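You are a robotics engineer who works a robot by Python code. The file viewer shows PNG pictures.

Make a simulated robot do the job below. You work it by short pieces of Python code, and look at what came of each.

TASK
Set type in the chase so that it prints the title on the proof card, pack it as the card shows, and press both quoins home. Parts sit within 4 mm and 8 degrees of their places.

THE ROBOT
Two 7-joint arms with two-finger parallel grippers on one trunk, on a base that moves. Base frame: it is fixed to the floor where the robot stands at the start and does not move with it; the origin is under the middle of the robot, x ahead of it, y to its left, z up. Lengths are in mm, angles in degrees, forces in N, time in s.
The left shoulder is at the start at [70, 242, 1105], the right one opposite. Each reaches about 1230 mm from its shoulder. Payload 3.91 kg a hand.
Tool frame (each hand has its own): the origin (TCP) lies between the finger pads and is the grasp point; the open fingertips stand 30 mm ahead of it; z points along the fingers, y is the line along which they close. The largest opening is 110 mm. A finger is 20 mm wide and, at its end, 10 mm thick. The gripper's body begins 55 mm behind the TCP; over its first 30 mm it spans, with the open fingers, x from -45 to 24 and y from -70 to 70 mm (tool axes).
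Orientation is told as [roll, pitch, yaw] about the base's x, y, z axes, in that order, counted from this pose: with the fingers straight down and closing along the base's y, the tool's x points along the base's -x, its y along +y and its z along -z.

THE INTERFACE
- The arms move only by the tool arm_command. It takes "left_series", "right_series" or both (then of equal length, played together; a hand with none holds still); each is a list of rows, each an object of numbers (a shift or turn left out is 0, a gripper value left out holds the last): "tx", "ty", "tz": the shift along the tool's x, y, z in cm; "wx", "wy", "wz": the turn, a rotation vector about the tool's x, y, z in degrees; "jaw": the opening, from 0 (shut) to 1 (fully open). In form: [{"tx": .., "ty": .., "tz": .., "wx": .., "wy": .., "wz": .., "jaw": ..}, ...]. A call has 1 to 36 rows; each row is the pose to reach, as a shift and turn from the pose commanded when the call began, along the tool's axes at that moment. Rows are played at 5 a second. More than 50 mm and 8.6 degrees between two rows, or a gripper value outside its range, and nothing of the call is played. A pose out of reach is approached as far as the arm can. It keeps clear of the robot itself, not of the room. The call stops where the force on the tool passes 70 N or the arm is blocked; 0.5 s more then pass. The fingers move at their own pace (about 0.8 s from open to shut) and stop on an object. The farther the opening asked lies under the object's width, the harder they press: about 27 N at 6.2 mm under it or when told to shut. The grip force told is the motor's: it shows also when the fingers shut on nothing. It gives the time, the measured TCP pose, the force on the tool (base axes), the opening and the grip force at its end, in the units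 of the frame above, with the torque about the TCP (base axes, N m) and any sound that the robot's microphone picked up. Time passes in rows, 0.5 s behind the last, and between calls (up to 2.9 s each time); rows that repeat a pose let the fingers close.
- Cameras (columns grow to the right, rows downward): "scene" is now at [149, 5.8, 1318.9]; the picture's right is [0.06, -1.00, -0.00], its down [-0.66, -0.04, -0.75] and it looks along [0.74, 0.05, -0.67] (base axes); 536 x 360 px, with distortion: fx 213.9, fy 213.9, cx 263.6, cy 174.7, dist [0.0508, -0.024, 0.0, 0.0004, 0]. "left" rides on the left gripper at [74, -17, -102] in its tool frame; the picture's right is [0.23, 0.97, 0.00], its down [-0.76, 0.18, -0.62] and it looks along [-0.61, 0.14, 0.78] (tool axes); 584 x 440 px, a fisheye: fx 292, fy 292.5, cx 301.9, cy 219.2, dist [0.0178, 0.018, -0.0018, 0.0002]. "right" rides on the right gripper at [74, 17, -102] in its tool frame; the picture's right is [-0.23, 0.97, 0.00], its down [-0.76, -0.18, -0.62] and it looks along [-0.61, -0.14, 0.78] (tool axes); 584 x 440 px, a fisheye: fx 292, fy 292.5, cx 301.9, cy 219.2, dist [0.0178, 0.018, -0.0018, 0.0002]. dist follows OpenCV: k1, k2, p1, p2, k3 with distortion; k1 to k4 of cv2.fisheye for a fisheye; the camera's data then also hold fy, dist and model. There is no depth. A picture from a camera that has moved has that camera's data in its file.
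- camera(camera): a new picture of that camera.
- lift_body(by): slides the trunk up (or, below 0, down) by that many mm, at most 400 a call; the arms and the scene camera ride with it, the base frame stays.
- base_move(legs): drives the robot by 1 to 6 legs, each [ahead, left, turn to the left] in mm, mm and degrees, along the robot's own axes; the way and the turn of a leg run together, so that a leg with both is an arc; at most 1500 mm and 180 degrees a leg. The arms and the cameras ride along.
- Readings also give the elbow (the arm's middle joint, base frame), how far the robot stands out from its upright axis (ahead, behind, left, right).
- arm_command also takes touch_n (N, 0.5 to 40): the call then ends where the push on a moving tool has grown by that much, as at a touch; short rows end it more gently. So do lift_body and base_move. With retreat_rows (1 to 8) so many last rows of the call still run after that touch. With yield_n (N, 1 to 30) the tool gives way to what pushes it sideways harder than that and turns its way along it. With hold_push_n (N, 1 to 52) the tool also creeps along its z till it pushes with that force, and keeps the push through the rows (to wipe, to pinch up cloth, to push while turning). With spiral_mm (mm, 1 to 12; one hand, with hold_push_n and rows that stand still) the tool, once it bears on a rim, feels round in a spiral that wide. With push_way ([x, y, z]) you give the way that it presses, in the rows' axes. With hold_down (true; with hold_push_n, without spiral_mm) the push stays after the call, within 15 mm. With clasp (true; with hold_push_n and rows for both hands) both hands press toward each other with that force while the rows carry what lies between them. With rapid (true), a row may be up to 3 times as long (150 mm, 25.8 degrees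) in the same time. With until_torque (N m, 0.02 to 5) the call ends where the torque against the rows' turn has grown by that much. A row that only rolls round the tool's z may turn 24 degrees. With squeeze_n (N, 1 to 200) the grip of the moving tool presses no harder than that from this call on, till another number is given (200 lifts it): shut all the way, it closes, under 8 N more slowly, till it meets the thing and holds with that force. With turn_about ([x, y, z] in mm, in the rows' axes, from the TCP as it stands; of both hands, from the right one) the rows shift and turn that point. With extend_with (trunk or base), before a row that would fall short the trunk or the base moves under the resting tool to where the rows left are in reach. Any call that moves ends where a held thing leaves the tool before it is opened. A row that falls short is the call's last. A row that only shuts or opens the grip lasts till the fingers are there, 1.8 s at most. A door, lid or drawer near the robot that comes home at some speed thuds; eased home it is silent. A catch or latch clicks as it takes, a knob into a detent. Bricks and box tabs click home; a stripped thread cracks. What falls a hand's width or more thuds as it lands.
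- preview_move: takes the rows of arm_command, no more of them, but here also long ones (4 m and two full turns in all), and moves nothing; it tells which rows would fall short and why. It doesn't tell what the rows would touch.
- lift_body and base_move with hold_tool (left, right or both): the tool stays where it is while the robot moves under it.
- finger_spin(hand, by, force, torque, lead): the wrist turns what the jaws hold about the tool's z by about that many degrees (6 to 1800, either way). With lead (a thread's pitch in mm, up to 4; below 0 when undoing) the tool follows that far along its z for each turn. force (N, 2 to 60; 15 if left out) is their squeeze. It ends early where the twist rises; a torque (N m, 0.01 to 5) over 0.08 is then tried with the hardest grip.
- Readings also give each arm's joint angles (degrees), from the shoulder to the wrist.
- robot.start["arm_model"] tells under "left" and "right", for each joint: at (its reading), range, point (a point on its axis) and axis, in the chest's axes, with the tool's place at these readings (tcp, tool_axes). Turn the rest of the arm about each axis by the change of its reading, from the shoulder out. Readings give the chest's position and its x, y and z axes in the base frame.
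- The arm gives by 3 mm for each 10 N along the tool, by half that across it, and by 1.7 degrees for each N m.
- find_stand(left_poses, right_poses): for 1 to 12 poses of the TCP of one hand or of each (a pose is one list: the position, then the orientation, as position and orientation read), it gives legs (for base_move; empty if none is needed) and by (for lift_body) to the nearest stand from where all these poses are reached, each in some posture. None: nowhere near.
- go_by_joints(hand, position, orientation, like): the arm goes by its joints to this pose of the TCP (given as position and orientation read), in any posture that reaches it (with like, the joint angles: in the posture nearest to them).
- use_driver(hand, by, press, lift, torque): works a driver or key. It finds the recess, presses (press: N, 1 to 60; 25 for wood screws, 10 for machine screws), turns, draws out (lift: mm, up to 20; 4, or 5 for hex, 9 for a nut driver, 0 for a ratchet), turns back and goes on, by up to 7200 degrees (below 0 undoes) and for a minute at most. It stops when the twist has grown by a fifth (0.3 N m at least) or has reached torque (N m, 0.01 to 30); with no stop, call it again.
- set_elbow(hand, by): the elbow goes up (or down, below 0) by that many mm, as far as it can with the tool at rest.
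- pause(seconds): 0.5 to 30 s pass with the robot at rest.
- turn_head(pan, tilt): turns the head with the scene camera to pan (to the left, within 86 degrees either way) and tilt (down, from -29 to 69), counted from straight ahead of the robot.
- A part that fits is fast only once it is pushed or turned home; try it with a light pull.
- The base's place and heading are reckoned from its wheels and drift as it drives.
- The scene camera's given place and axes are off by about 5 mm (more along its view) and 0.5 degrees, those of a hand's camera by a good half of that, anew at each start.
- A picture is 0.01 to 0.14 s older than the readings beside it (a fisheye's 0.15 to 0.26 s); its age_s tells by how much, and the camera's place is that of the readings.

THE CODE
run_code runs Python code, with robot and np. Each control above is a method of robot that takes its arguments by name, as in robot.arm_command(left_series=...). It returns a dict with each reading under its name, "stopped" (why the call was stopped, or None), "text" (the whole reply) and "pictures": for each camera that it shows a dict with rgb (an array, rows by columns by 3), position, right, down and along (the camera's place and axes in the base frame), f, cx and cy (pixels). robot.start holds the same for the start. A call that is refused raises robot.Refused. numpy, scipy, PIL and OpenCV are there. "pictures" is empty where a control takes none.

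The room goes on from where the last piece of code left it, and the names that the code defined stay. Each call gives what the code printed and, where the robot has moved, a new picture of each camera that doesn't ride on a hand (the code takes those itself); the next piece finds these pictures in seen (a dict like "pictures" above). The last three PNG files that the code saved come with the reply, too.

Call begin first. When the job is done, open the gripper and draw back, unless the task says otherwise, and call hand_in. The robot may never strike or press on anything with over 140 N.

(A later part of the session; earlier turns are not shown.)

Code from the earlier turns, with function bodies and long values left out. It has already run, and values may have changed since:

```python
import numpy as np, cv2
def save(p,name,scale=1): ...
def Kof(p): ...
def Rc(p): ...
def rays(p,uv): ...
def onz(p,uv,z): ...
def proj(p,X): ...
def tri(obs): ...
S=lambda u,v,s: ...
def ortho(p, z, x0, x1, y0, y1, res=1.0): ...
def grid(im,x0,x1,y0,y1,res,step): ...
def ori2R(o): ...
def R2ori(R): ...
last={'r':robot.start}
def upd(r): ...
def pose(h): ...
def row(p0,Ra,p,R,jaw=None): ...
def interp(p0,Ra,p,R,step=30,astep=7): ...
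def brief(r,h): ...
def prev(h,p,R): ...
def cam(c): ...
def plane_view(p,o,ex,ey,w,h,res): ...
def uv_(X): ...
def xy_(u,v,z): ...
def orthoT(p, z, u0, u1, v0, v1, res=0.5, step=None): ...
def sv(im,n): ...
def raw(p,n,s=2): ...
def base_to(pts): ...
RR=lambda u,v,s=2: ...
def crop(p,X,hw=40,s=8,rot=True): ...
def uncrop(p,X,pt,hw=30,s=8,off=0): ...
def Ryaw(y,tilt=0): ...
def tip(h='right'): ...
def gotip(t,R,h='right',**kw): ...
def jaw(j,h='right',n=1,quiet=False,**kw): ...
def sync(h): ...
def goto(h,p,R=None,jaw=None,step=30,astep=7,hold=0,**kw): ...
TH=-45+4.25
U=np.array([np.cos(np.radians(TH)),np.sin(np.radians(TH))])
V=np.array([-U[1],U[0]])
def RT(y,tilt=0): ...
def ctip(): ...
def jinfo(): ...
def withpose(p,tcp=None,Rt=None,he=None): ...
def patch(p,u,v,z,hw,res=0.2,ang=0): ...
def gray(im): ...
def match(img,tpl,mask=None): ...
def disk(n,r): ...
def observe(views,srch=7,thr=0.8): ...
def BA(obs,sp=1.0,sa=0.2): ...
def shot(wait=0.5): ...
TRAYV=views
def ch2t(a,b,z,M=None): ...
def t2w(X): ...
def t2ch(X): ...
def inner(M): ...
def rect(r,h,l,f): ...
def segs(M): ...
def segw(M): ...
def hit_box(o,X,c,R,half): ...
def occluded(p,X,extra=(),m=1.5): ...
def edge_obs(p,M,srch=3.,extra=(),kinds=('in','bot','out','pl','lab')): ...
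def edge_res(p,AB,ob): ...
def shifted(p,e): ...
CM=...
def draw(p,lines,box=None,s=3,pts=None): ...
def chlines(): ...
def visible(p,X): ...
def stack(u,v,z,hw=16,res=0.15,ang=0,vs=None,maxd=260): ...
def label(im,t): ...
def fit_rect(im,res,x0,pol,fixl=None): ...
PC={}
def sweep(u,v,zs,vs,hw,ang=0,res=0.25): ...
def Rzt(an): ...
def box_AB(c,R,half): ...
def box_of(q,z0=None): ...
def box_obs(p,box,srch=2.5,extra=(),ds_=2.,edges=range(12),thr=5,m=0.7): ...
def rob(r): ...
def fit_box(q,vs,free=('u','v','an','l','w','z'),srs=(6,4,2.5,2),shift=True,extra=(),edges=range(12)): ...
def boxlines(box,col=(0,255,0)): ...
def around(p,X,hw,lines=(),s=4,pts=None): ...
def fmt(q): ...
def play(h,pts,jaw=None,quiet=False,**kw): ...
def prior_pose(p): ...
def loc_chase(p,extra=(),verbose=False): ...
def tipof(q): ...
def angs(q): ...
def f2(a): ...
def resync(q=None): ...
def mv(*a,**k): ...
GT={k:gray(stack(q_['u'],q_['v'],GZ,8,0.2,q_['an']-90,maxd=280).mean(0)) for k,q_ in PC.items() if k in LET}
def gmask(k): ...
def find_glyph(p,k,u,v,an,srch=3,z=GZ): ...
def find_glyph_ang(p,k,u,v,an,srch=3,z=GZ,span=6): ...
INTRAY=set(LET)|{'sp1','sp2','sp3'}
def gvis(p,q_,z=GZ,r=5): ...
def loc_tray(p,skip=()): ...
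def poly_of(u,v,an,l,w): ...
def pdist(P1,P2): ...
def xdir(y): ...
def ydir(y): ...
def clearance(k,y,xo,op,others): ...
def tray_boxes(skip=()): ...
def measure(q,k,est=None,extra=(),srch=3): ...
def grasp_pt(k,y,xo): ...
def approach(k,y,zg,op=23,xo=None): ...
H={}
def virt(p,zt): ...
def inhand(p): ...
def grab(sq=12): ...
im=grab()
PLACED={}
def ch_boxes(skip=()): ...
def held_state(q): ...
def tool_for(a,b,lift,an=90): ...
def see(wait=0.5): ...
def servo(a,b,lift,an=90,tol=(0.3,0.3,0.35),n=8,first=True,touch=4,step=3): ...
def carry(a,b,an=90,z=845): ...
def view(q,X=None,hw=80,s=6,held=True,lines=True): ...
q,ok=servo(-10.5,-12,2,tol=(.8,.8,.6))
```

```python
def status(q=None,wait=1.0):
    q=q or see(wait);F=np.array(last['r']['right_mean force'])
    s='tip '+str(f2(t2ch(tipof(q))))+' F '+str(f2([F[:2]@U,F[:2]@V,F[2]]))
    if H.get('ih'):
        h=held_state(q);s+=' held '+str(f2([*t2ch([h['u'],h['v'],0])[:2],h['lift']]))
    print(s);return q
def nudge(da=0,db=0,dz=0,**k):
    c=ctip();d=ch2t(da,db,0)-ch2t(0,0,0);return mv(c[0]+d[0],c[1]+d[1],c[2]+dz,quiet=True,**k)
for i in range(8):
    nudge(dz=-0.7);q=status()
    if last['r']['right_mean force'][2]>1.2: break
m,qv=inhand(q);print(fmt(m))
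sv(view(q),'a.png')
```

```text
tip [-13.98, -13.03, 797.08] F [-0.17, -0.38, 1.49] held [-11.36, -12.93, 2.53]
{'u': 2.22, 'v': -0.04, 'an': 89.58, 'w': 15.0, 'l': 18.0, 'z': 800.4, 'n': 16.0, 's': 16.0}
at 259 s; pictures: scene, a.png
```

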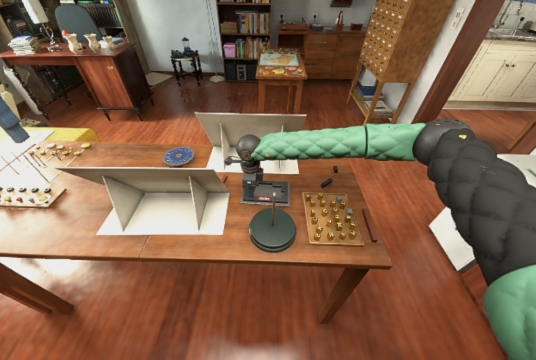

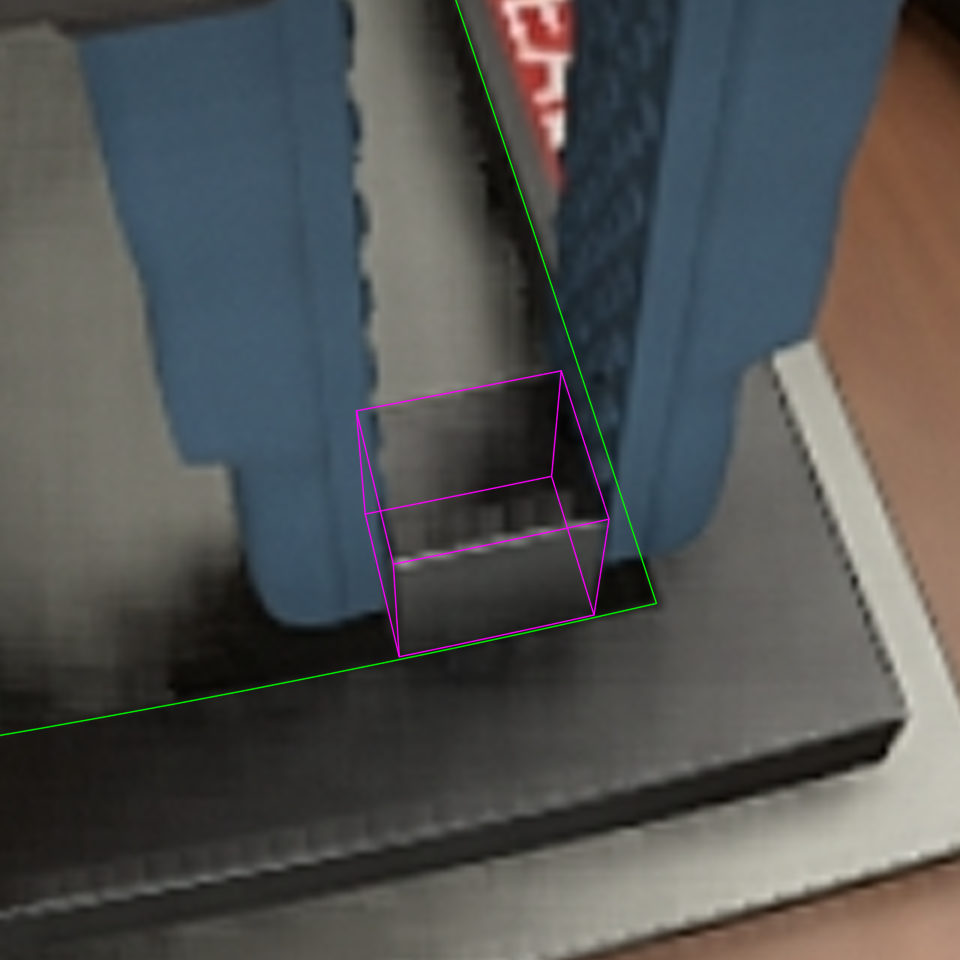

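```python
for k in ('O','G','H','P','D','sp1'):
    vs=[p for p in TRAYV if gvis(p,PC[k],r=10) and np.linalg.norm(p['position']-xy_(PC[k]['u'],PC[k]['v'],800))<230]
    m,_=fit_box(dict(PC[k],z0=781.5),vs,free=('z0','z'),srs=(2.5,1.5),shift=False,extra=tray_boxes((k,)));print(k,len(vs),fmt(m))
nudge(dz=1.5);q=status()
for i in range(7):
    nudge(dz=-0.5);q=status()
    if last['r']['right_mean force'][2]>2.2: break
```

```text
O 9 {'u': 172.7, 'v': 421.7, 'an': 30.24, 'w': 15.0, 'l': 18.0, 'z': 802.14, 'z0': 781.6, 'n': 417.0}
G 10 {'u': 135.28, 'v': 411.72, 'an': 186.44, 'w': 15.0, 'l': 18.0, 'z': 802.3, 'z0': 781.43, 'n': 442.0}
H 10 {'u': 135.02, 'v': 444.62, 'an': 1.85, 'w': 16.0, 'l': 18.0, 'z': 802.39, 'z0': 781.53, 'n': 456.0}
P 9 {'u': 173.53, 'v': 379.15, 'an': 177.49, 'w': 13.0, 'l': 18.0, 'z': 802.28, 'z0': 781.59, 'n': 377.0}
D 7 {'u': 215.62, 'v': 424.99, 'an': 81.28, 'w': 14.0, 'l': 18.0, 'z': 802.17, 'z0': 781.72, 'n': 231.0}
sp1 5 {'u': 83.65, 'v': 412.94, 'an': 87.14, 'w': 15.0, 'l': 18.0, 'z': 800.04, 'z0': 781.73, 'n': 184.0}
tip [-14.15, -12.94, 797.33] F [0.01, 0.11, -0.66] held [-11.53, -12.84, 2.79]
tip [-13.44, -12.54, 797.42] F [0.13, -0.03, -0.54] held [-10.86, -12.44, 2.86]
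tip [-13.49, -12.49, 797.11] F [0.59, -0.24, 1.41] held [-10.9, -12.41, 2.55]
tip [-13.79, -12.44, 796.96] F [0.73, -0.2, 1.51] held [-11.19, -12.33, 2.41]
tip [-13.8, -12.42, 796.92] F [0.6, -0.28, 3.95] held [-11.2, -12.31, 2.37]
at 266 s; pictures: scene
```

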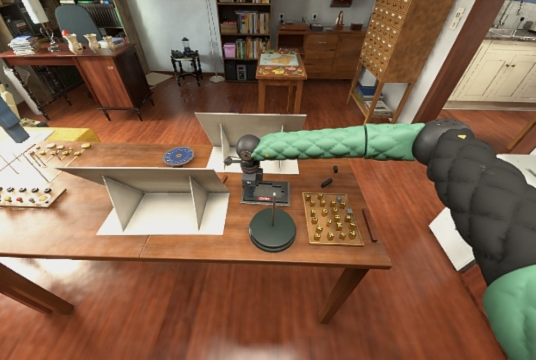

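```python
LF=2.5
q,ok=servo(-9.5,-10.2,LF+1.0,tol=(.5,.5,.4),touch=None) if False else (None,None)
def servo(a,b,lift,an=90,tol=(0.3,0.3,0.35),n=8,first=True,touch=None,step=3,fmax=2.5,quiet=False):
    for i in range(n):
        r={'stopped':None}
        if first or i:
            kw=dict(touch_n=touch) if touch and i==0 else {}
            r=mv(*tool_for(a,b,lift,an),step=step,quiet=True,**kw)
        q=see();h=held_state(q);c=t2ch([h['u'],h['v'],0]);e=np.array([c[0]-a,c[1]-b,h['lift']-lift]);ea=(h['an']-CM['ang']-an+90)%180-90
        F=np.array(last['r']['right_mean force'])
        good=(abs(e)<=tol).all() and abs(ea)<0.5;bad=r['stopped'] or np.linalg.norm(F)>fmax
        if not quiet or good or bad or i==n-1: print('  servo',i,f2(e),'ang %.2f'%ea,'F',f2([F[:2]@U,F[:2]@V,F[2]]),'n',q['n'],'res %.2f'%q['res'],'w',q['w'])
        if bad: return q,False
        if good: return q,True
    return q,None
nudge(dz=1.5)
q,ok=servo(-9.5,-10.2,LF+1.0,tol=(.5,.5,.4))
for i in range(7):
    nudge(db=0.4);q=status()
    if np.array(last['r']['right_mean force'])[:2]@V<-1.0: break
nudge(db=-0.8);q=status()
for i in range(8):
    nudge(da=0.4);q=status()
    if np.array(last['r']['right_mean force'])[:2]@U<-0.8: break
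m,qv=inhand(q);print(fmt(m))
sv(view(q),'a.png')
```

```text
servo 0 [-0.15, -0.59, -1.17] ang 0.03 F [-0.37, -0.14, 1.35] n 174 res 0.17 w 17.7
  servo 1 [-0.31, 0.18, 0.21] ang -0.14 F [-0.55, -0.21, -0.44] n 179 res 0.20 w 17.7
tip [-12.49, -9.93, 798.42] F [-0.03, -0.12, -0.55] held [-9.88, -9.82, 3.88]
tip [-12.73, -9.91, 797.69] F [0.08, -0.02, -0.5] held [-10.11, -9.79, 3.15]
tip [-11.88, -8.96, 798.04] F [0.27, -0.7, -0.36] held [-9.29, -8.89, 3.48]
tip [-12.14, -8.94, 797.63] F [0.42, -3.39, -0.28] held [-9.55, -8.84, 3.07]
tip [-12.28, -9.09, 798.05] F [0.11, -0.65, -0.53] held [-9.66, -8.98, 3.51]
tip [-11.42, -9.1, 797.37] F [0.03, -0.46, -0.68] held [-8.8, -8.99, 2.83]
tip [-11.62, -9.02, 797.66] F [0.07, -0.25, -0.52] held [-9.04, -8.94, 3.1]
tip [-10.75, -9.09, 798.01] F [-0.05, -0.24, -0.67] held [-8.15, -8.98, 3.46]
tip [-10.7, -9.08, 797.52] F [-2.9, -0.37, 0.62] held [-8.12, -8.97, 2.96]
{'u': 2.22, 'v': -0.33, 'an': 90.33, 'w': 15.0, 'l': 18.0, 'z': 800.4, 'n': 14.0, 's': 14.0}
at 282 s; pictures: scene, a.png
```

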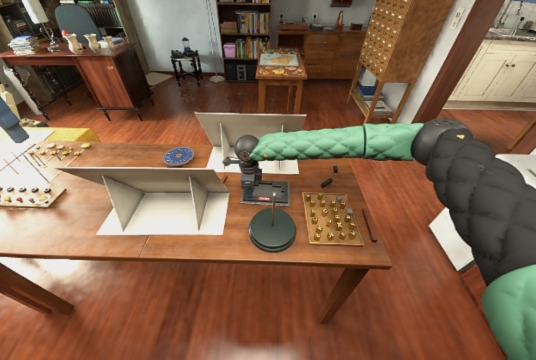

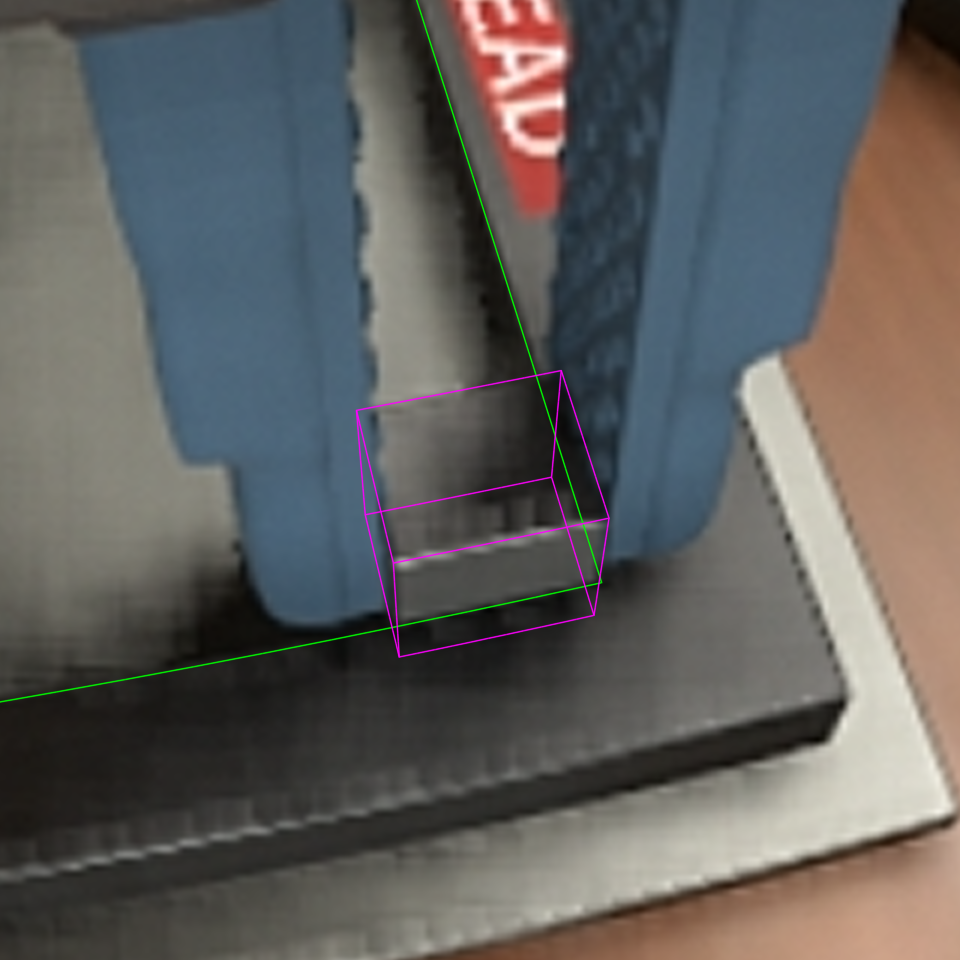

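```python
H['ih']['u']=3.25
def release(op=22,up=18):
    k=H['k'];q=see();h=held_state(q)
    jaw(op/110,n=2,quiet=True);F=last['r'].get('right_mean force')
    PLACED[k]=dict(h,z=h['z']-h['lift']+LF,z0=782.4+LF);H['ih']=None
    q1=see();Fo=f2(last['r']['right_mean force'])
    mv(z=ctip()[2]+up,step=3,quiet=True);mv(z=max(832,ctip()[2]),step=10,quiet=True)
    q=see();m=measure(q,k,PLACED[k],extra=ch_boxes((k,)))
    print('  released',k,'w',q1['w'],'F',Fo,'set at',f2(t2ch([h['u'],h['v'],0])[:2]),'seen at',f2(t2ch([m['u'],m['v'],0])[:2]),'ang %.1f s %.2f'%(m['an']-CM['ang']-90,m['s']))
    if k in GT and m['s']>0.8: PLACED[k]=m
    return q
def placed_lines(): return sum([boxlines(box_of(m),(255,0,255))[:4] for m in PLACED.values()],[])
q,ok=servo(-7.7,-9.15,LF+0.2,tol=(.3,.3,.35),n=5,fmax=4)
q=release()
sv(around(q,t2w(ch2t(-15,-15,800)),70,chlines()[:12]+placed_lines(),6),'a.png')
```

```text
servo 0 [0.18, 0.12, -0.03] ang -0.05 F [-1.64, 0.04, -0.43] n 173 res 0.18 w 17.7
  released sp2 w 22.2 F [-0.24, -0.16, -0.01] set at [-7.52, -8.94] seen at [-6.9, -9.87] ang -0.3 s 31.00
at 287 s; pictures: scene, a.png
```

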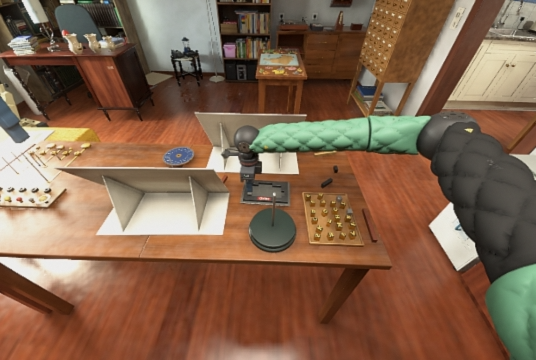

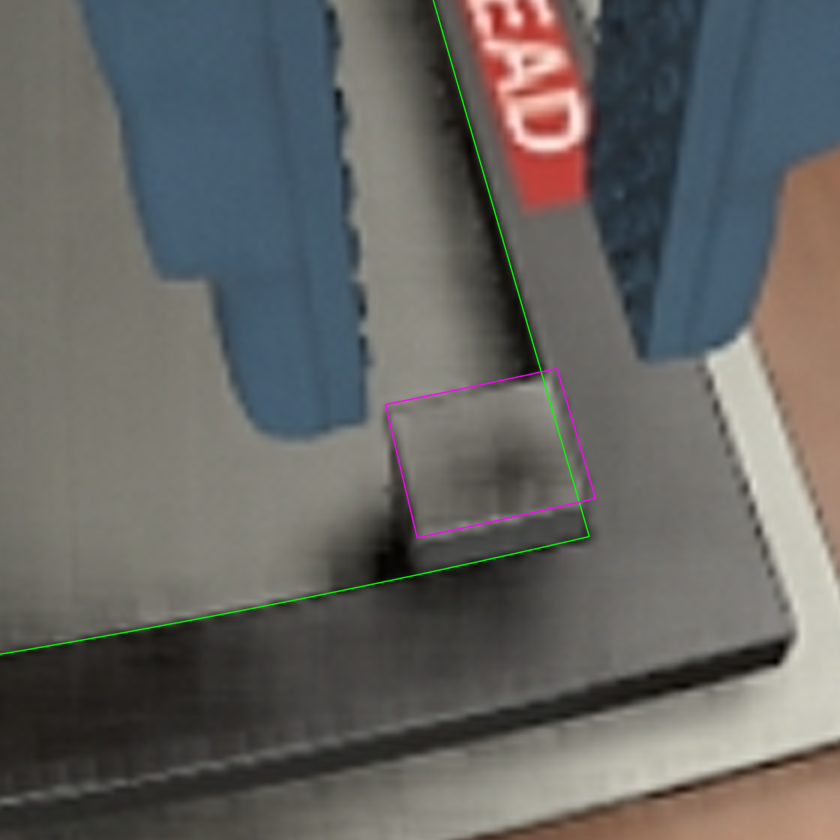

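```python
def approach(k,y,zg,op=23,xo=None):
    xo=10-PC[k]['w']/2+0.6 if xo is None else xo
    if ctip()[2]<840: mv(z=845,quiet=True)
    g=grasp_pt(k,y,xo)
    if ctip()[0]>260: mv(230,340,845,jaw=op/110,step=40,quiet=True)
    mv(*g,845,y,jaw=op/110,step=40,quiet=True)
    mv(z=822,step=12,quiet=True)
    for z in (809,zg,zg,zg,zg,None):
        q=loc_tray(shot(),skip=(k,));resync(q);m=measure(q,k,extra=tray_boxes((k,)))
        d=np.hypot(m['u']-PC[k]['u'],m['v']-PC[k]['v']);da=m['an']-PC[k]['an']
        e=tipof(q)-np.r_[grasp_pt(k,y,xo),zg]
        print(' ',k,'tip err',f2(e),'n',q['n'],'res %.2f'%q['res'],q['off'],'piece d %.2f da %.1f s %.2f'%(d,da,m['s']))
        if d>1.5 or abs(da)>3 or m['s']<(0.7 if k in GT else 10):
            raw(q,'a.png');raise RuntimeError('piece not where expected')
        if z is None or (abs(e[2])<0.5 and np.hypot(*e[:2])<0.6): break
        r=mv(*grasp_pt(k,y,xo),z,y,step=4,touch_n=4,quiet=True)
        if r['stopped']: raw(shot(),'a.png');raise RuntimeError('touch')
    H.clear();H.update(k=k,y=y,xo=xo,zg=zg,pre=q);return q
def grab(sq=12):
    k=H['k'];r=jaw(0,squeeze_n=sq,n=2,quiet=True)
    q=loc_tray(shot(),skip=(k,));resync(q);H['zt']=tipof(q)[2];H.pop('ih',None);H['post']=q
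    xe=(np.array([PC[k]['u'],PC[k]['v']])-tipof(q)[:2])@xdir(H['y']);H['xe']=xe
    print('  grip',r['right_grip_width'],r['right_finger_force'],'F',last['r'].get('right_mean force'),'zt %.2f'%H['zt'],'x expected %.2f'%xe)
    if abs(r['right_grip_width']-17.5)>1.3: raw(q,'a.png');raise RuntimeError('grip width')
    INTRAY.discard(k)
    mv(z=H['zt']+12,step=4,quiet=True);mv(z=845,step=15,quiet=True)
    H['up']=shot();m,qv=inhand(H['up']);H['ih']=m;print('  in hand',fmt(m),'w',last['r']['right_grip_width'])
    if k not in GT: m.update(u=xe,v=0.1,an=90)
    return around(qv,box_of(m)[0],45,boxlines(box_of(m)),5)
q=approach('C',278.8,794.3);jinfo()
im=grab();sv(np.hstack([around(q,box_of(PC['C'])[0],45,boxlines(box_of(PC['C'])),5),im]),'a.png')
```

```text
C tip err [-1.05, -0.41, 27.99] n 12 res 0.08 {} piece d 0.11 da -0.3 s 0.97
  C tip err [0.38, -0.36, 14.29] n 12 res 0.11 {} piece d 0.09 da 0.3 s 0.95
  C tip err [-0.5, 0.88, -0.16] n 12 res 0.12 {} piece d 0.08 da 0.1 s 0.94
  C tip err [0.26, -0.16, -0.16] n 12 res 0.09 {} piece d 0.06 da 0.0 s 0.96
joints [85.7, 49.3, -108.9, 123.3, -105.2, 73.1, -110.1] elbow [-245.6  590.6 1170.3] chest z 1209.8
  grip 17.3 10.6 F [0.27, -0.15, -0.22] zt 794.29 x expected 4.43
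  in hand {'u': 4.02, 'v': 0.02, 'an': 88.48, 'w': 13.0, 'l': 18.0, 'z': 802.4, 's': 0.88} w 17.3
at 303 s; pictures: scene, a.png
```

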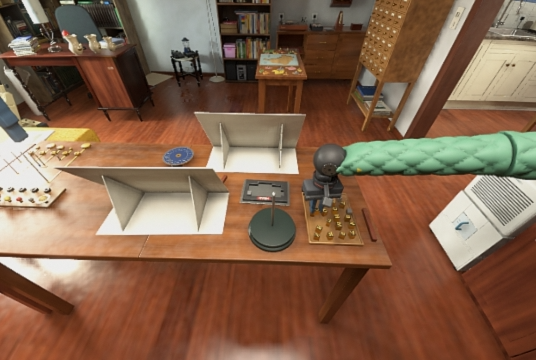

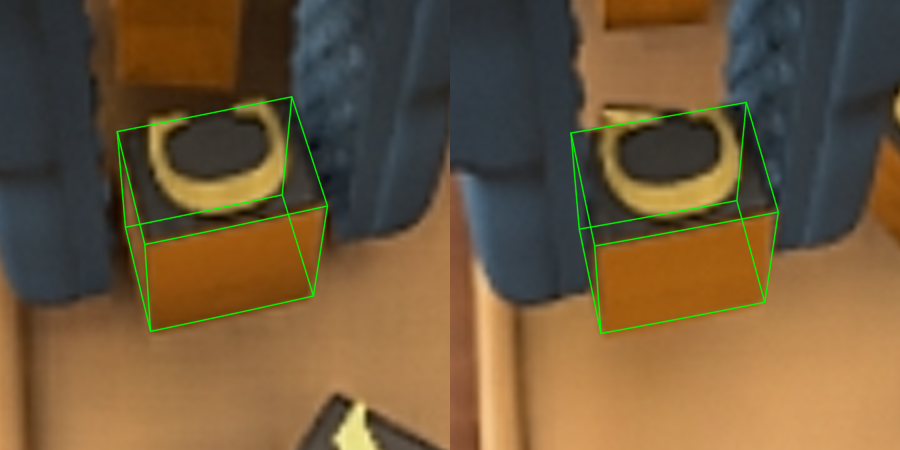

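```python
def put(a,b,lift=0.45,off=(-2.5,-2.2),op=22,tol=(.3,.35,.35)):
    H['ih']['an']=90.;H['ih']['v']=float(np.clip(H['ih']['v'],-0.3,0.3))
    carry(a+off[0],b+off[1])
    mv(z=H['zt']+LF+28,step=10,quiet=True);see()
    q,ok=servo(a+off[0],b+off[1],LF+13,tol=(1,1,1.2),touch=4,step=5,quiet=True)
    if not ok: sv(view(q),'a.png');raise RuntimeError('servo 1')
    q,ok=servo(a+off[0]*.6,b+off[1]*.6,LF+2,tol=(1,1,1.0),touch=4,step=4,quiet=True)
    if not ok: sv(view(q),'a.png');raise RuntimeError('servo 2')
    for att in range(3):
        q,ok=servo(a,b,LF+lift,tol=tol,n=8,quiet=True)
        if ok: break
        nudge(-0.7,-0.5*np.sign(-off[1]),1.0)
    m,_=inhand(q);print('  in hand now',f2([m['u'],m['v'],m['an'],m['s']]))
    H['lastq']=q;H['lastview']=view(q,hw=60,s=5)
    if not ok: sv(view(q),'a.png');raise RuntimeError('servo 3')
    return release(op)
def after(q,k): 
    return np.hstack([H['lastview'],around(q,box_of(PLACED[k])[0],60,chlines()[:12]+placed_lines(),5)])
q=put(-22.0,-9.45);sv(after(q,'C'),'a.png')
```

```text
servo 0 [-0.93, -0.34, -0.2] ang -0.06 F [0.02, -0.3, -0.73] n 213 res 0.18 w 17.3
  servo 1 [0.22, 0.08, -0.22] ang 0.01 F [-0.22, -0.05, -0.4] n 195 res 0.16 w 17.3
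  servo 2 [0.11, 0.07, 0.05] ang 0.03 F [-1.38, -0.03, -0.5] n 214 res 0.20 w 17.3
  in hand now [4.27, 0.18, 93.5, 0.84]
  released C w 21.5 F [-0.09, -0.04, 0.18] set at [-21.92, -9.38] seen at [-20.83, -9.49] ang 2.9 s 0.92
at 321 s; pictures: scene, a.png
```

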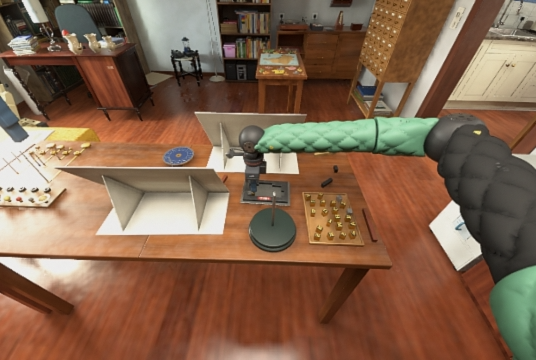

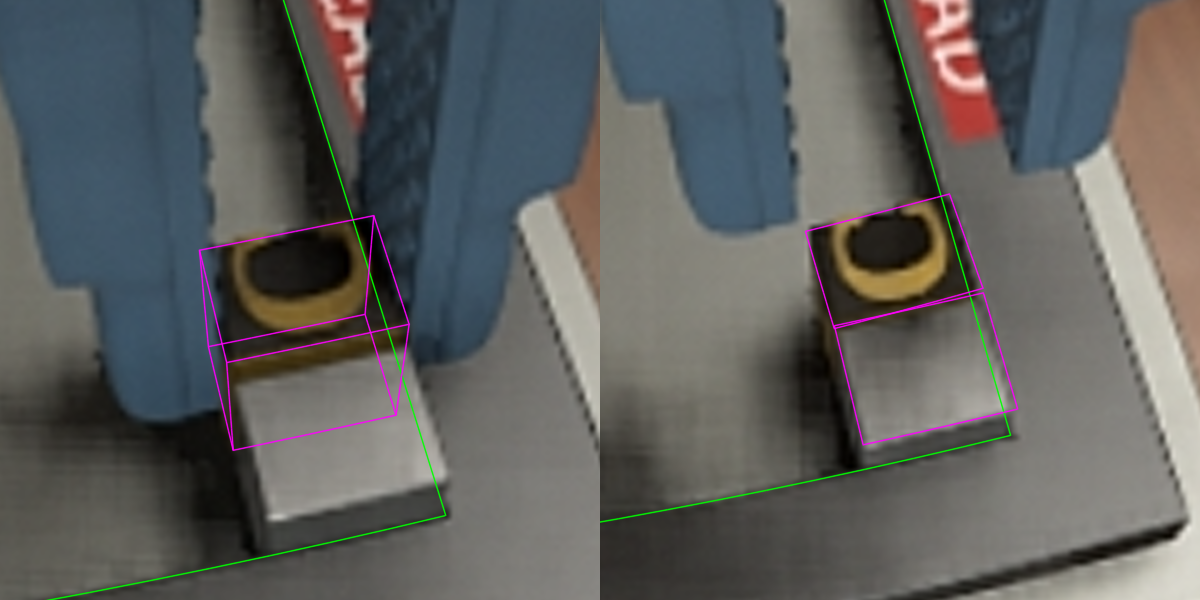

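```python
VV=[]
mv(z=850,jaw=0.8,quiet=True)
for (u,v,z,y) in [(420,340,850,180),(400,340,830,180),(430,335,840,135),(430,345,840,90),(430,335,850,45),(430,335,840,130),(430,330,840,215)]:
    mv(u,v,z,y,quiet=True);q=see();VV.append(q)
m=PLACED['C'];ob=[]
for q in VV:
    u,v,s=find_glyph(q,'C',m['u'],m['v'],90+CM['ang'],3,806);print(f2(t2ch([u,v,0])[:2]),round(s,2),f2(q['e']))
    ob.append((q,proj(q,xy_(u,v,806))[0]))
X,e=tri(ob);print(f2(t2ch(uv_(X))),e)
sv(np.hstack([around(VV[i],box_of(m)[0],50,chlines()[:24],6) for i in(3,4)]),'a.png')
```

```text
[-21.12, -9.49] 0.93 [0.97, -0.08, -1.23, -0.01, -0.03, 0.04]
[-21.22, -9.5] 0.96 [0.21, 0.59, -0.46, -0.01, -0.01, 0.02]
[-21.21, -9.77] 0.93 [-0.69, -0.02, -0.55, -0.0, -0.03, -0.06]
[-21.55, -9.8] 0.97 [-0.23, 0.43, -0.73, 0.02, -0.05, -0.05]
[-21.82, -9.69] 0.94 [-0.01, 0.9, 0.03, 0.04, -0.01, -0.01]
[-21.27, -9.85] 0.94 [-0.34, -0.05, -0.23, -0.01, -0.04, 0.01]
[-21.06, -9.47] 0.96 [-0.49, -0.02, -0.53, -0.01, 0.01, 0.01]
[-21.41, -9.43, 805.15] [0.0, 0.0, 0.1, 0.0, 0.0, 0.0, 0.1]
at 337 s; pictures: scene, a.png
```

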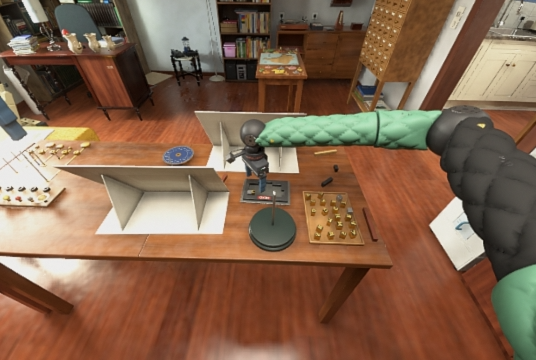

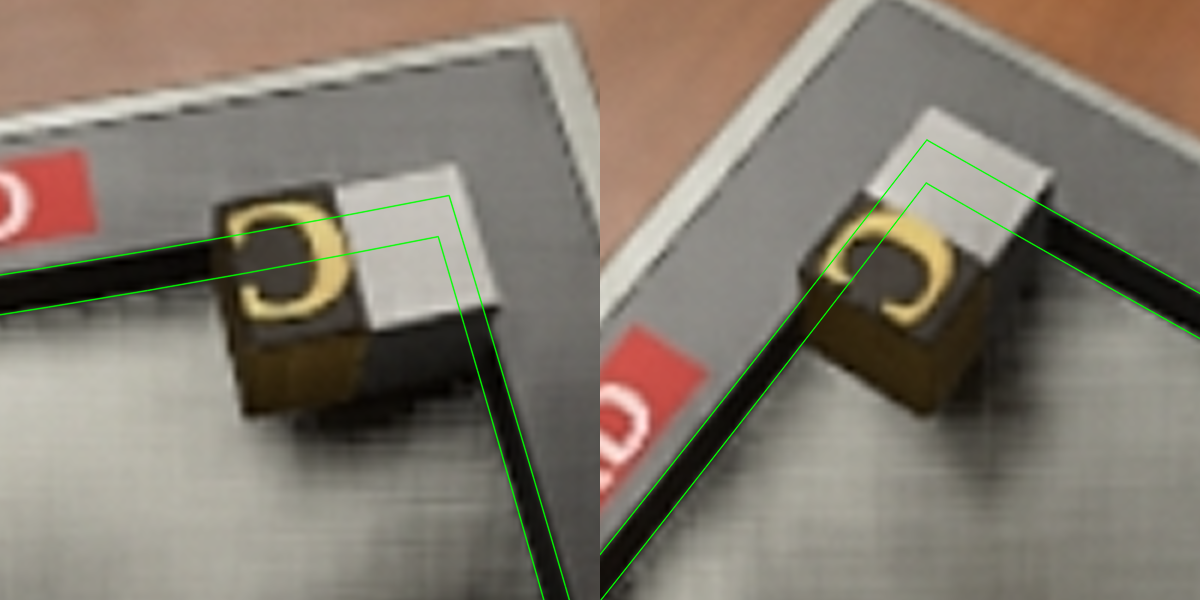

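```python
PLACED['C'].update(u=uv_(X)[0],v=uv_(X)[1],z=803.15,z0=783.15,an=90+CM['ang']);PLACED['sp2'].update(z=801.15,z0=783.15)
mv(z=850,quiet=True)
q=approach('A3',285.1,794.3);jinfo()
im=grab();sv(np.hstack([around(q,box_of(PC['A3'])[0],45,boxlines(box_of(PC['A3'])),5),im]),'a.png')
H['ih']['an']=90
carry(-39,-12);mv(z=H['zt']+28,step=10,quiet=True);see()
q,ok=servo(-39,-12,15,tol=(1,1,1.2),touch=4,step=5)
q,ok=servo(-39,-12,4,tol=(1,1,.6),touch=4,step=4)
for i in range(10):
    nudge(dz=-0.6);q=status()
    if last['r']['right_mean force'][2]>1.0: break
print(fmt(inhand(q)[0]),f2(q['e']))
sv(view(q),'b.png')
```

```text
A3 tip err [-1.76, 0.16, 26.52] n 8 res 0.07 {} piece d 0.06 da -0.5 s 0.96
  A3 tip err [0.34, -0.31, 15.4] n 9 res 0.09 {} piece d 0.04 da -0.4 s 0.95
  A3 tip err [0.41, -0.19, -0.04] n 8 res 0.09 {} piece d 0.03 da -0.1 s 0.95
joints [84.0, 44.4, -104.3, 109.7, -101.0, 73.9, -125.9] elbow [-214.   560.5 1161.8] chest z 1214.2
  grip 17.7 10.5 F [-0.28, 1.08, 0.65] zt 793.97 x expected 3.70
  in hand {'u': 3.35, 'v': 0.04, 'an': 89.23, 'w': 15.0, 'l': 18.0, 'z': 802.4, 's': 0.91} w 17.1
  servo 0 [-0.82, 0.26, -0.7] ang 0.15 F [0.01, 0.18, -0.32] n 220 res 0.17 w 17.1
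  servo 0 [-0.43, 0.56, 0.11] ang -0.35 F [0.13, -0.13, -0.35] n 202 res 0.15 w 17.1
tip [-42.72, -11.5, 798.16] F [-0.03, 0.16, -0.56] held [-39.37, -11.47, 4.2]
tip [-42.74, -11.49, 798.15] F [-0.05, 0.1, -0.88] held [-39.38, -11.47, 4.19]
tip [-43.0, -11.96, 797.28] F [-0.04, 0.0, -0.5] held [-39.65, -11.94, 3.32]
tip [-43.05, -11.89, 796.94] F [0.2, -0.11, 0.13] held [-39.69, -11.87, 2.98]
tip [-42.24, -11.72, 796.98] F [-1.1, 0.6, 3.86] held [-38.9, -11.7, 2.99]
{'u': 3.64, 'v': 0.01, 'an': 89.68, 'w': 15.0, 'l': 18.0, 'z': 802.4, 's': 0.81} [0.28, -0.46, -0.65, -0.01, -0.0, 0.02]
at 368 s; pictures: scene, a.png, b.png
```

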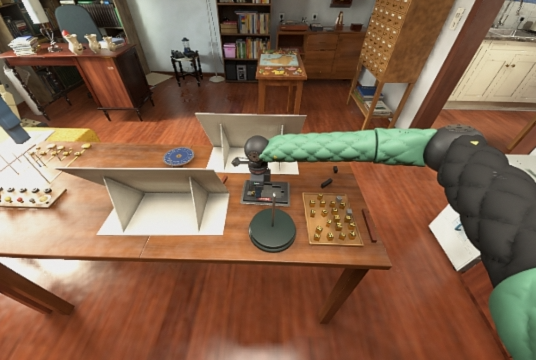

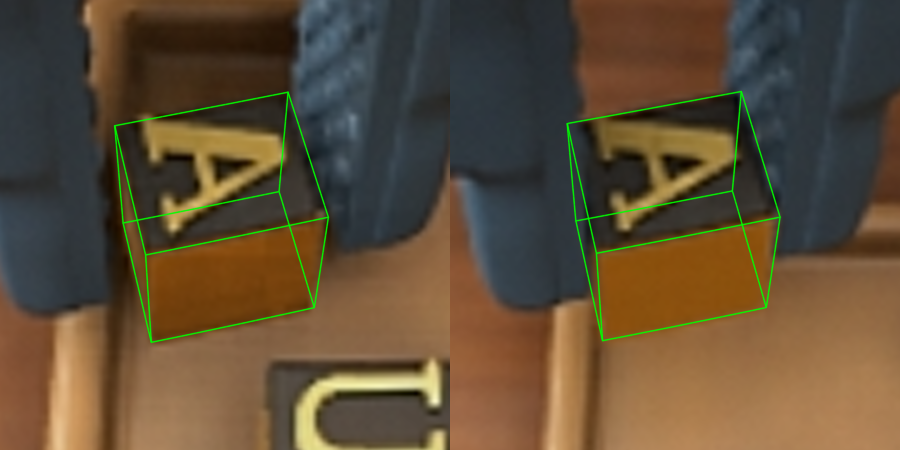

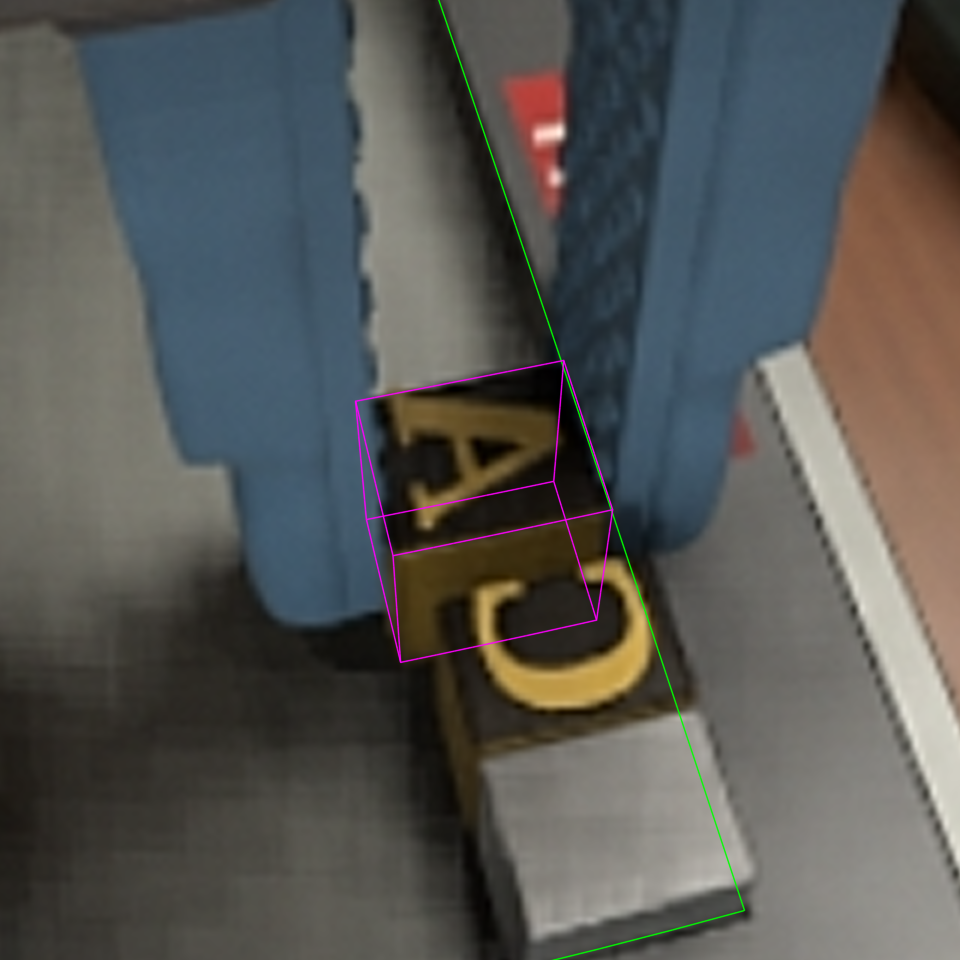

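```python
nudge(dz=2.5)
q,ok=servo(-55,-32,4,tol=(1,1,.6),touch=4,step=4)
for i in range(10):
    nudge(dz=-0.6);q=status()
    if last['r']['right_mean force'][2]>1.0: break
print(fmt(inhand(q)[0]),f2(q['e']))
nudge(dz=2.5)
sv(view(q),'b.png')
```

```text
servo 0 [0.26, -0.53, -0.88] ang 0.16 F [0.35, 0.0, -0.91] n 213 res 0.20 w 17.1
  servo 1 [-0.02, 0.1, -0.34] ang 0.16 F [0.06, -0.05, -0.24] n 218 res 0.16 w 17.1
tip [-58.56, -31.83, 796.99] F [0.06, -0.01, -0.58] held [-55.21, -31.78, 3.01]
tip [-58.81, -31.77, 796.37] F [0.3, -0.33, -0.25] held [-55.46, -31.73, 2.4]
tip [-58.33, -31.42, 795.86] F [-0.24, 0.29, -0.43] held [-54.97, -31.38, 1.92]
tip [-58.44, -31.54, 795.21] F [0.33, -0.22, -0.36] held [-55.1, -31.47, 1.23]
tip [-58.65, -31.32, 794.91] F [0.09, 0.58, 1.56] held [-55.3, -31.27, 0.94]
{'u': 3.82, 'v': 0.03, 'an': 87.34, 'w': 15.0, 'l': 18.0, 'z': 802.4, 's': 0.77} [0.09, 0.1, -0.6, -0.01, -0.02, -0.02]
at 380 s; pictures: scene, b.png
```

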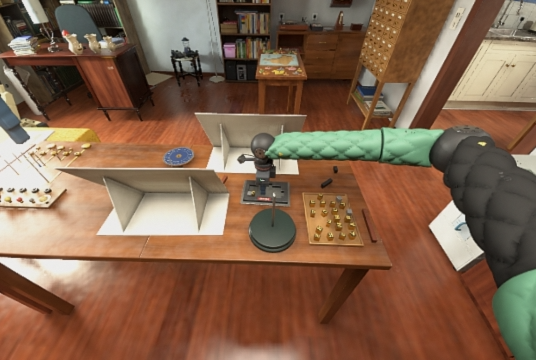

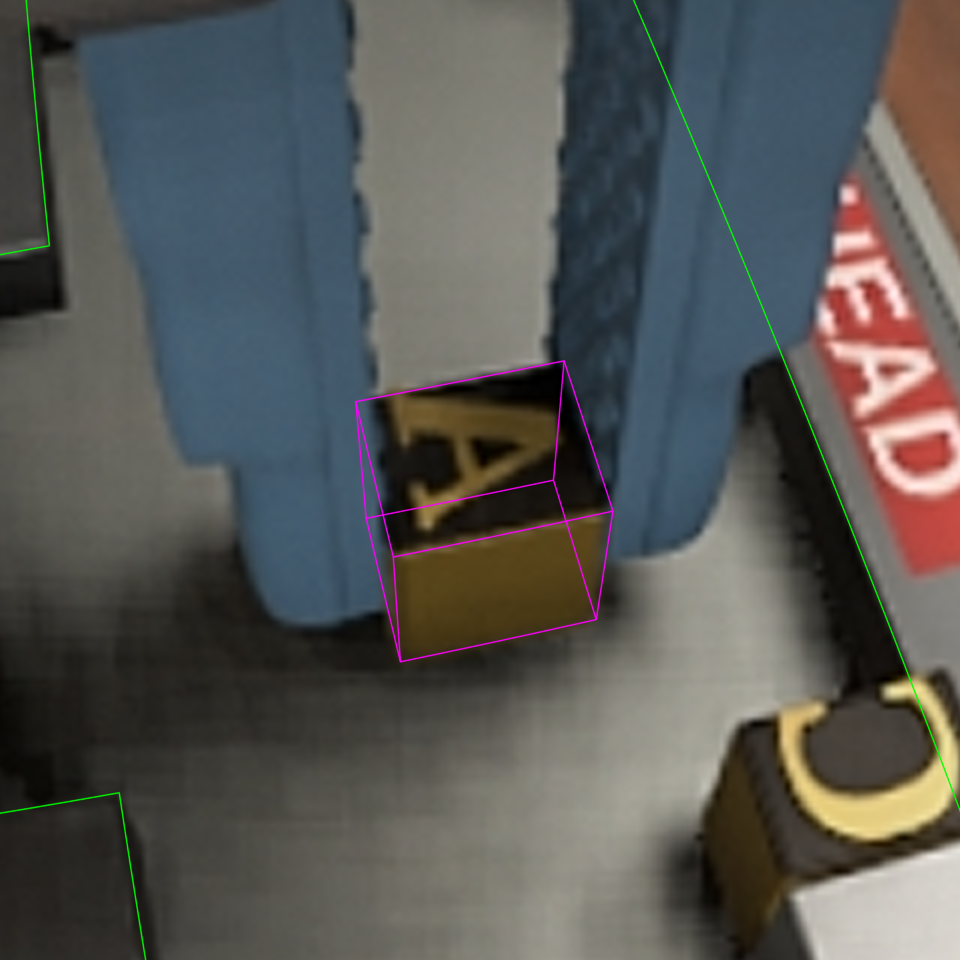

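```python
LF=0.85
def release(op=22,up=18):
    k=H['k'];q=see();h=held_state(q)
    jaw(op/110,n=2,quiet=True)
    PLACED[k]=dict(h,z=h['z']-h['lift']+0.75,z0=783.15);H['ih']=None
    q1=see();Fo=f2(last['r']['right_mean force'])
    mv(z=ctip()[2]+up,step=3,quiet=True);mv(z=max(832,ctip()[2]),step=10,quiet=True)
    q=see();m=measure(q,k,PLACED[k],extra=ch_boxes((k,)))
    print('  released',k,'w',q1['w'],'F',Fo,'set at',f2([*t2ch([h['u'],h['v'],0])[:2],h['lift']]),'seen at',f2(t2ch([m['u'],m['v'],0])[:2]),'ang %.1f s %.2f'%(m['an']-CM['ang']-90,m['s']))
    if k in GT and m['s']>0.8: PLACED[k]=m
    return q
H['ih']['u']=3.65
q,ok=servo(-38.5,-12,4.5,tol=(1,1,.8),touch=4,step=4,quiet=True)
q,ok=servo(-35.95,-9.45,3.45,tol=(.3,.35,.4),quiet=True)
H['lastview']=view(q,hw=60,s=5)
if ok:
    q=release();sv(after(q,'A3'),'a.png')
    c=ch2t(-75,-40,0);mv(c[0],c[1],825,jaw=0,quiet=True);mv(z=795,step=6,quiet=True);see()
    mv(z=780,step=1,touch_n=2);status()
    for i in range(3): nudge(dz=-0.5);status()
    mv(z=805,step=6,quiet=True)
    c=ch2t(-18,-80,0);mv(c[0],c[1],805,quiet=True);see()
    mv(z=790,step=1,touch_n=2);status()
    for i in range(2): nudge(dz=-0.5);q=status()
    sv(view(q),'b.png')
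    mv(z=830,step=10,quiet=True)
```

```text
servo 0 [0.38, -0.16, -0.67] ang -0.28 F [-0.2, 0.04, -0.84] n 196 res 0.18 w 17.1
  servo 1 [0.26, -0.25, 0.37] ang 0.15 F [0.13, 0.09, -0.45] n 197 res 0.16 w 17.1
  released A3 w 22.3 F [-0.06, 0.0, 0.41] set at [-35.72, -9.69, 3.84] seen at [-36.12, -9.62] ang 0.0 s 0.94
r t395 tip [384.3 315.5 786.6] yaw137.5 err [ 1.7 -0.3  0. ] [ 0.3  0.  -0. ] F [0.7, -0.5, 1.1] w 0.2 ff 11.2 STOP stopped in row 12 (right hand): the force on the tool changed by as much as was asked; the
tip [-75.74, -39.8, 786.08] F [0.35, 0.26, 1.77]
tip [-75.87, -39.82, 786.08] F [0.2, -0.14, 1.51]
tip [-75.86, -40.34, 785.92] F [-0.25, 1.91, 4.09]
tip [-75.86, -40.33, 785.94] F [-0.03, 0.37, 3.92]
r t406 tip [439.5 273.4 797.5] yaw137.4 err [-1. -0.  0.] [ 0.2 -0.2  0. ] F [1.2, 0.4, 2.0] w 0.2 ff 11.3 STOP stopped in row 10 (right hand): the force on the tool changed by as much as was asked; the
tip [-18.48, -79.98, 797.07] F [-0.16, 0.8, 1.05]
tip [-18.42, -80.02, 797.26] F [0.6, 0.03, 1.37]
tip [-18.6, -79.38, 797.37] F [0.33, -1.39, 1.57]
at 411 s; pictures: scene, a.png, b.png
```

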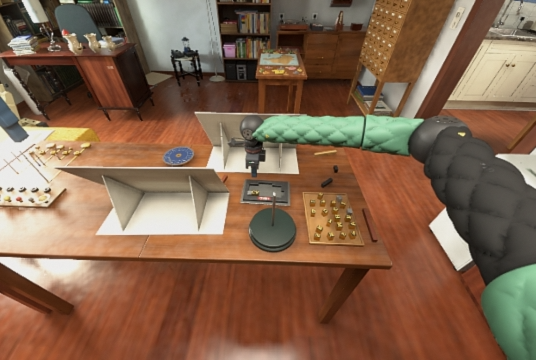

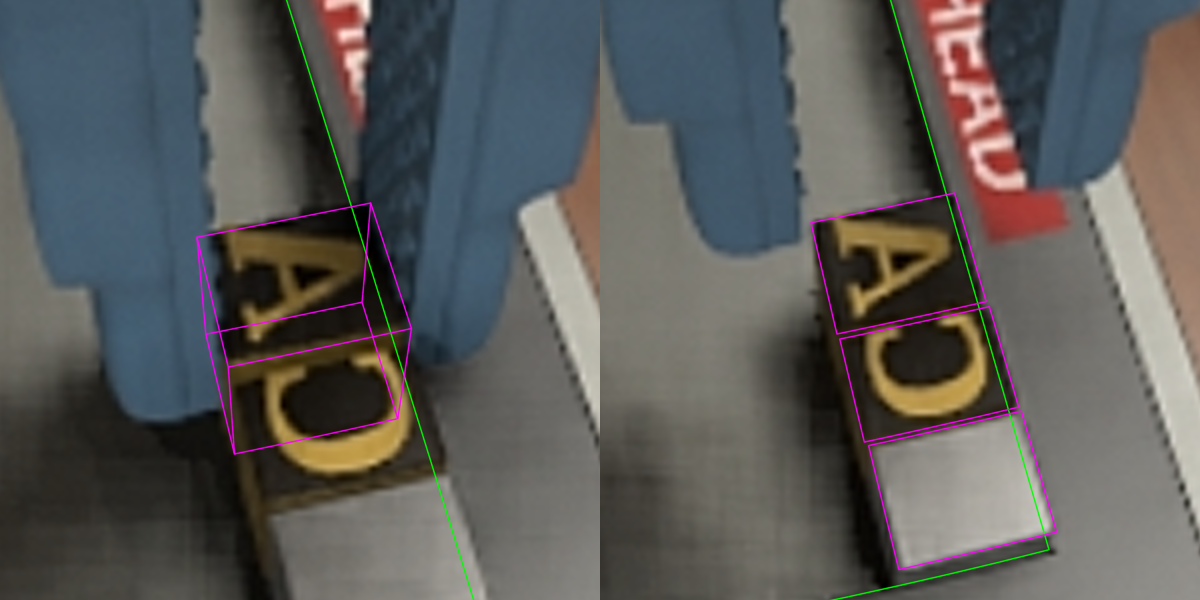

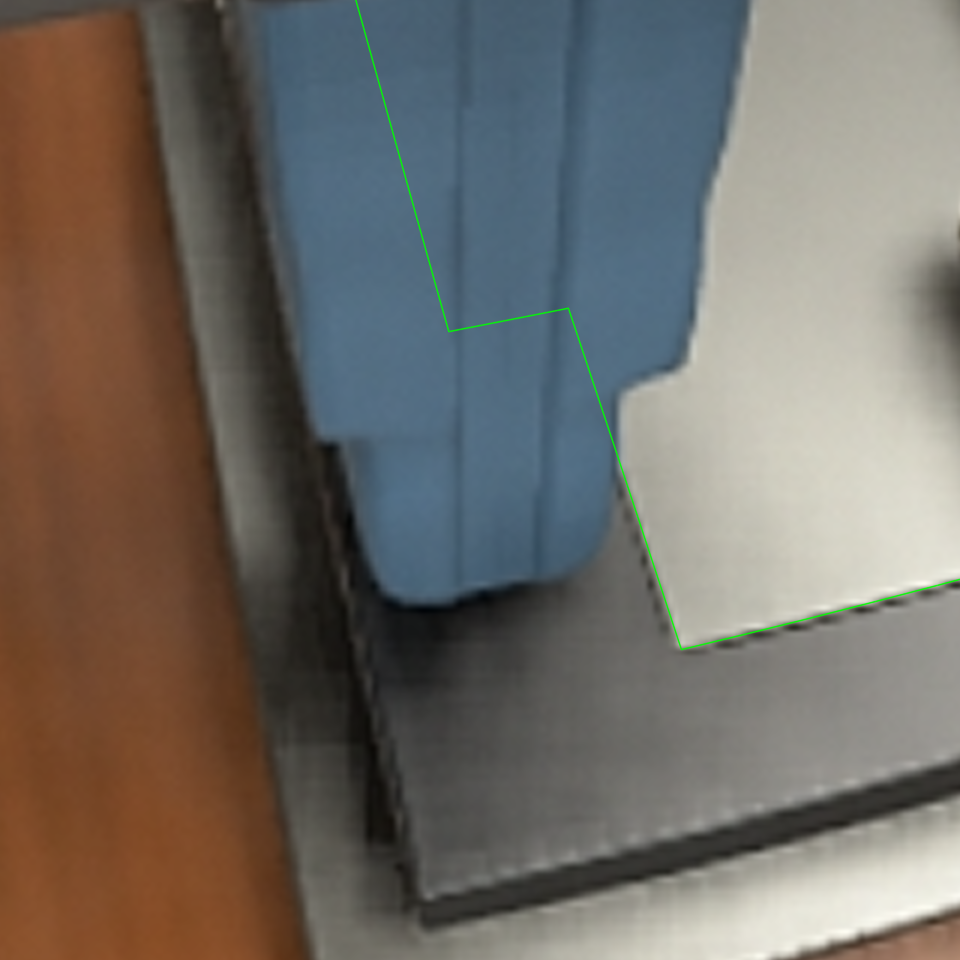

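```python
TO=3.9
def a_of(k): m=PLACED[k];return t2ch([m['u'],m['v'],0])[0]
def do(k,prevk,b,zg,y=None,gap=0.5,off=(-2.5,-2.2),op=22,a=None):
    y=(PC[k]['an']+90)%360 if y is None else y
    q=approach(k,y,zg);im=grab()
    m=H['ih']
    if abs(m['u']-H['xe'])>1.2 or (k in GT and m['s']<0.7): sv(im,'a.png');raise RuntimeError('in-hand odd')
    m['u']=(m['u']+H['xe'])/2
    if a is None: a=(a_of(prevk)-PLACED[prevk]['w']/2 if prevk else 0)-gap-PC[k]['w']/2
    print('  target a %.2f'%a)
    q=put(a,b,off=off,op=op);return after(q,k)
ims=[do('N','A3',-9.45,796.7)]
ims.append(do('T','N',-9.45,796.7))
sv(np.vstack(ims),'a.png');jinfo()
```

```text
N tip err [1.35, 0.26, 24.45] n 2 res 9.00 {} piece d 0.61 da -0.1 s 0.81
  N tip err [-0.9, -0.82, 12.2] n 2 res 9.00 {} piece d 0.49 da 0.2 s 0.74
  N tip err [0.44, -0.07, 1.0] n 2 res 9.00 {} piece d 0.43 da -0.2 s 0.72
  N tip err [0.51, 0.92, 0.4] n 2 res 9.00 {} piece d 0.92 da -0.3 s 0.75
  N tip err [-0.56, -0.67, -1.15] n 2 res 9.00 {} piece d 0.78 da -0.1 s 0.70
  N tip err [-0.49, 0.42, 0.22] n 2 res 9.00 {} piece d 0.06 da -0.4 s 0.71
  grip 17.4 10.3 F [-0.04, -0.27, 0.44] zt 797.94 x expected 3.71
  in hand {'u': 3.43, 'v': 0.22, 'an': 88.59, 'w': 15.0, 'l': 18.0, 'z': 802.4, 's': 0.66} w 17.2
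Traceback (most recent call last):
  File "code57", line 13, in <module>
    ims=[do('N','A3',-9.45,796.7)]
         ~~^^^^^^^^^^^^^^^^^^^^^^
  File "code57", line 8, in do
    if abs(m['u']-H['xe'])>1.2 or (k in GT and m['s']<0.7): sv(im,'a.png');raise RuntimeError('in-hand odd')
                                                                           ^^^^^^^^^^^^^^^^^^^^^^^^^^^^^^^^^
RuntimeError: in-hand odd
at 427 s; pictures: scene, a.png
```

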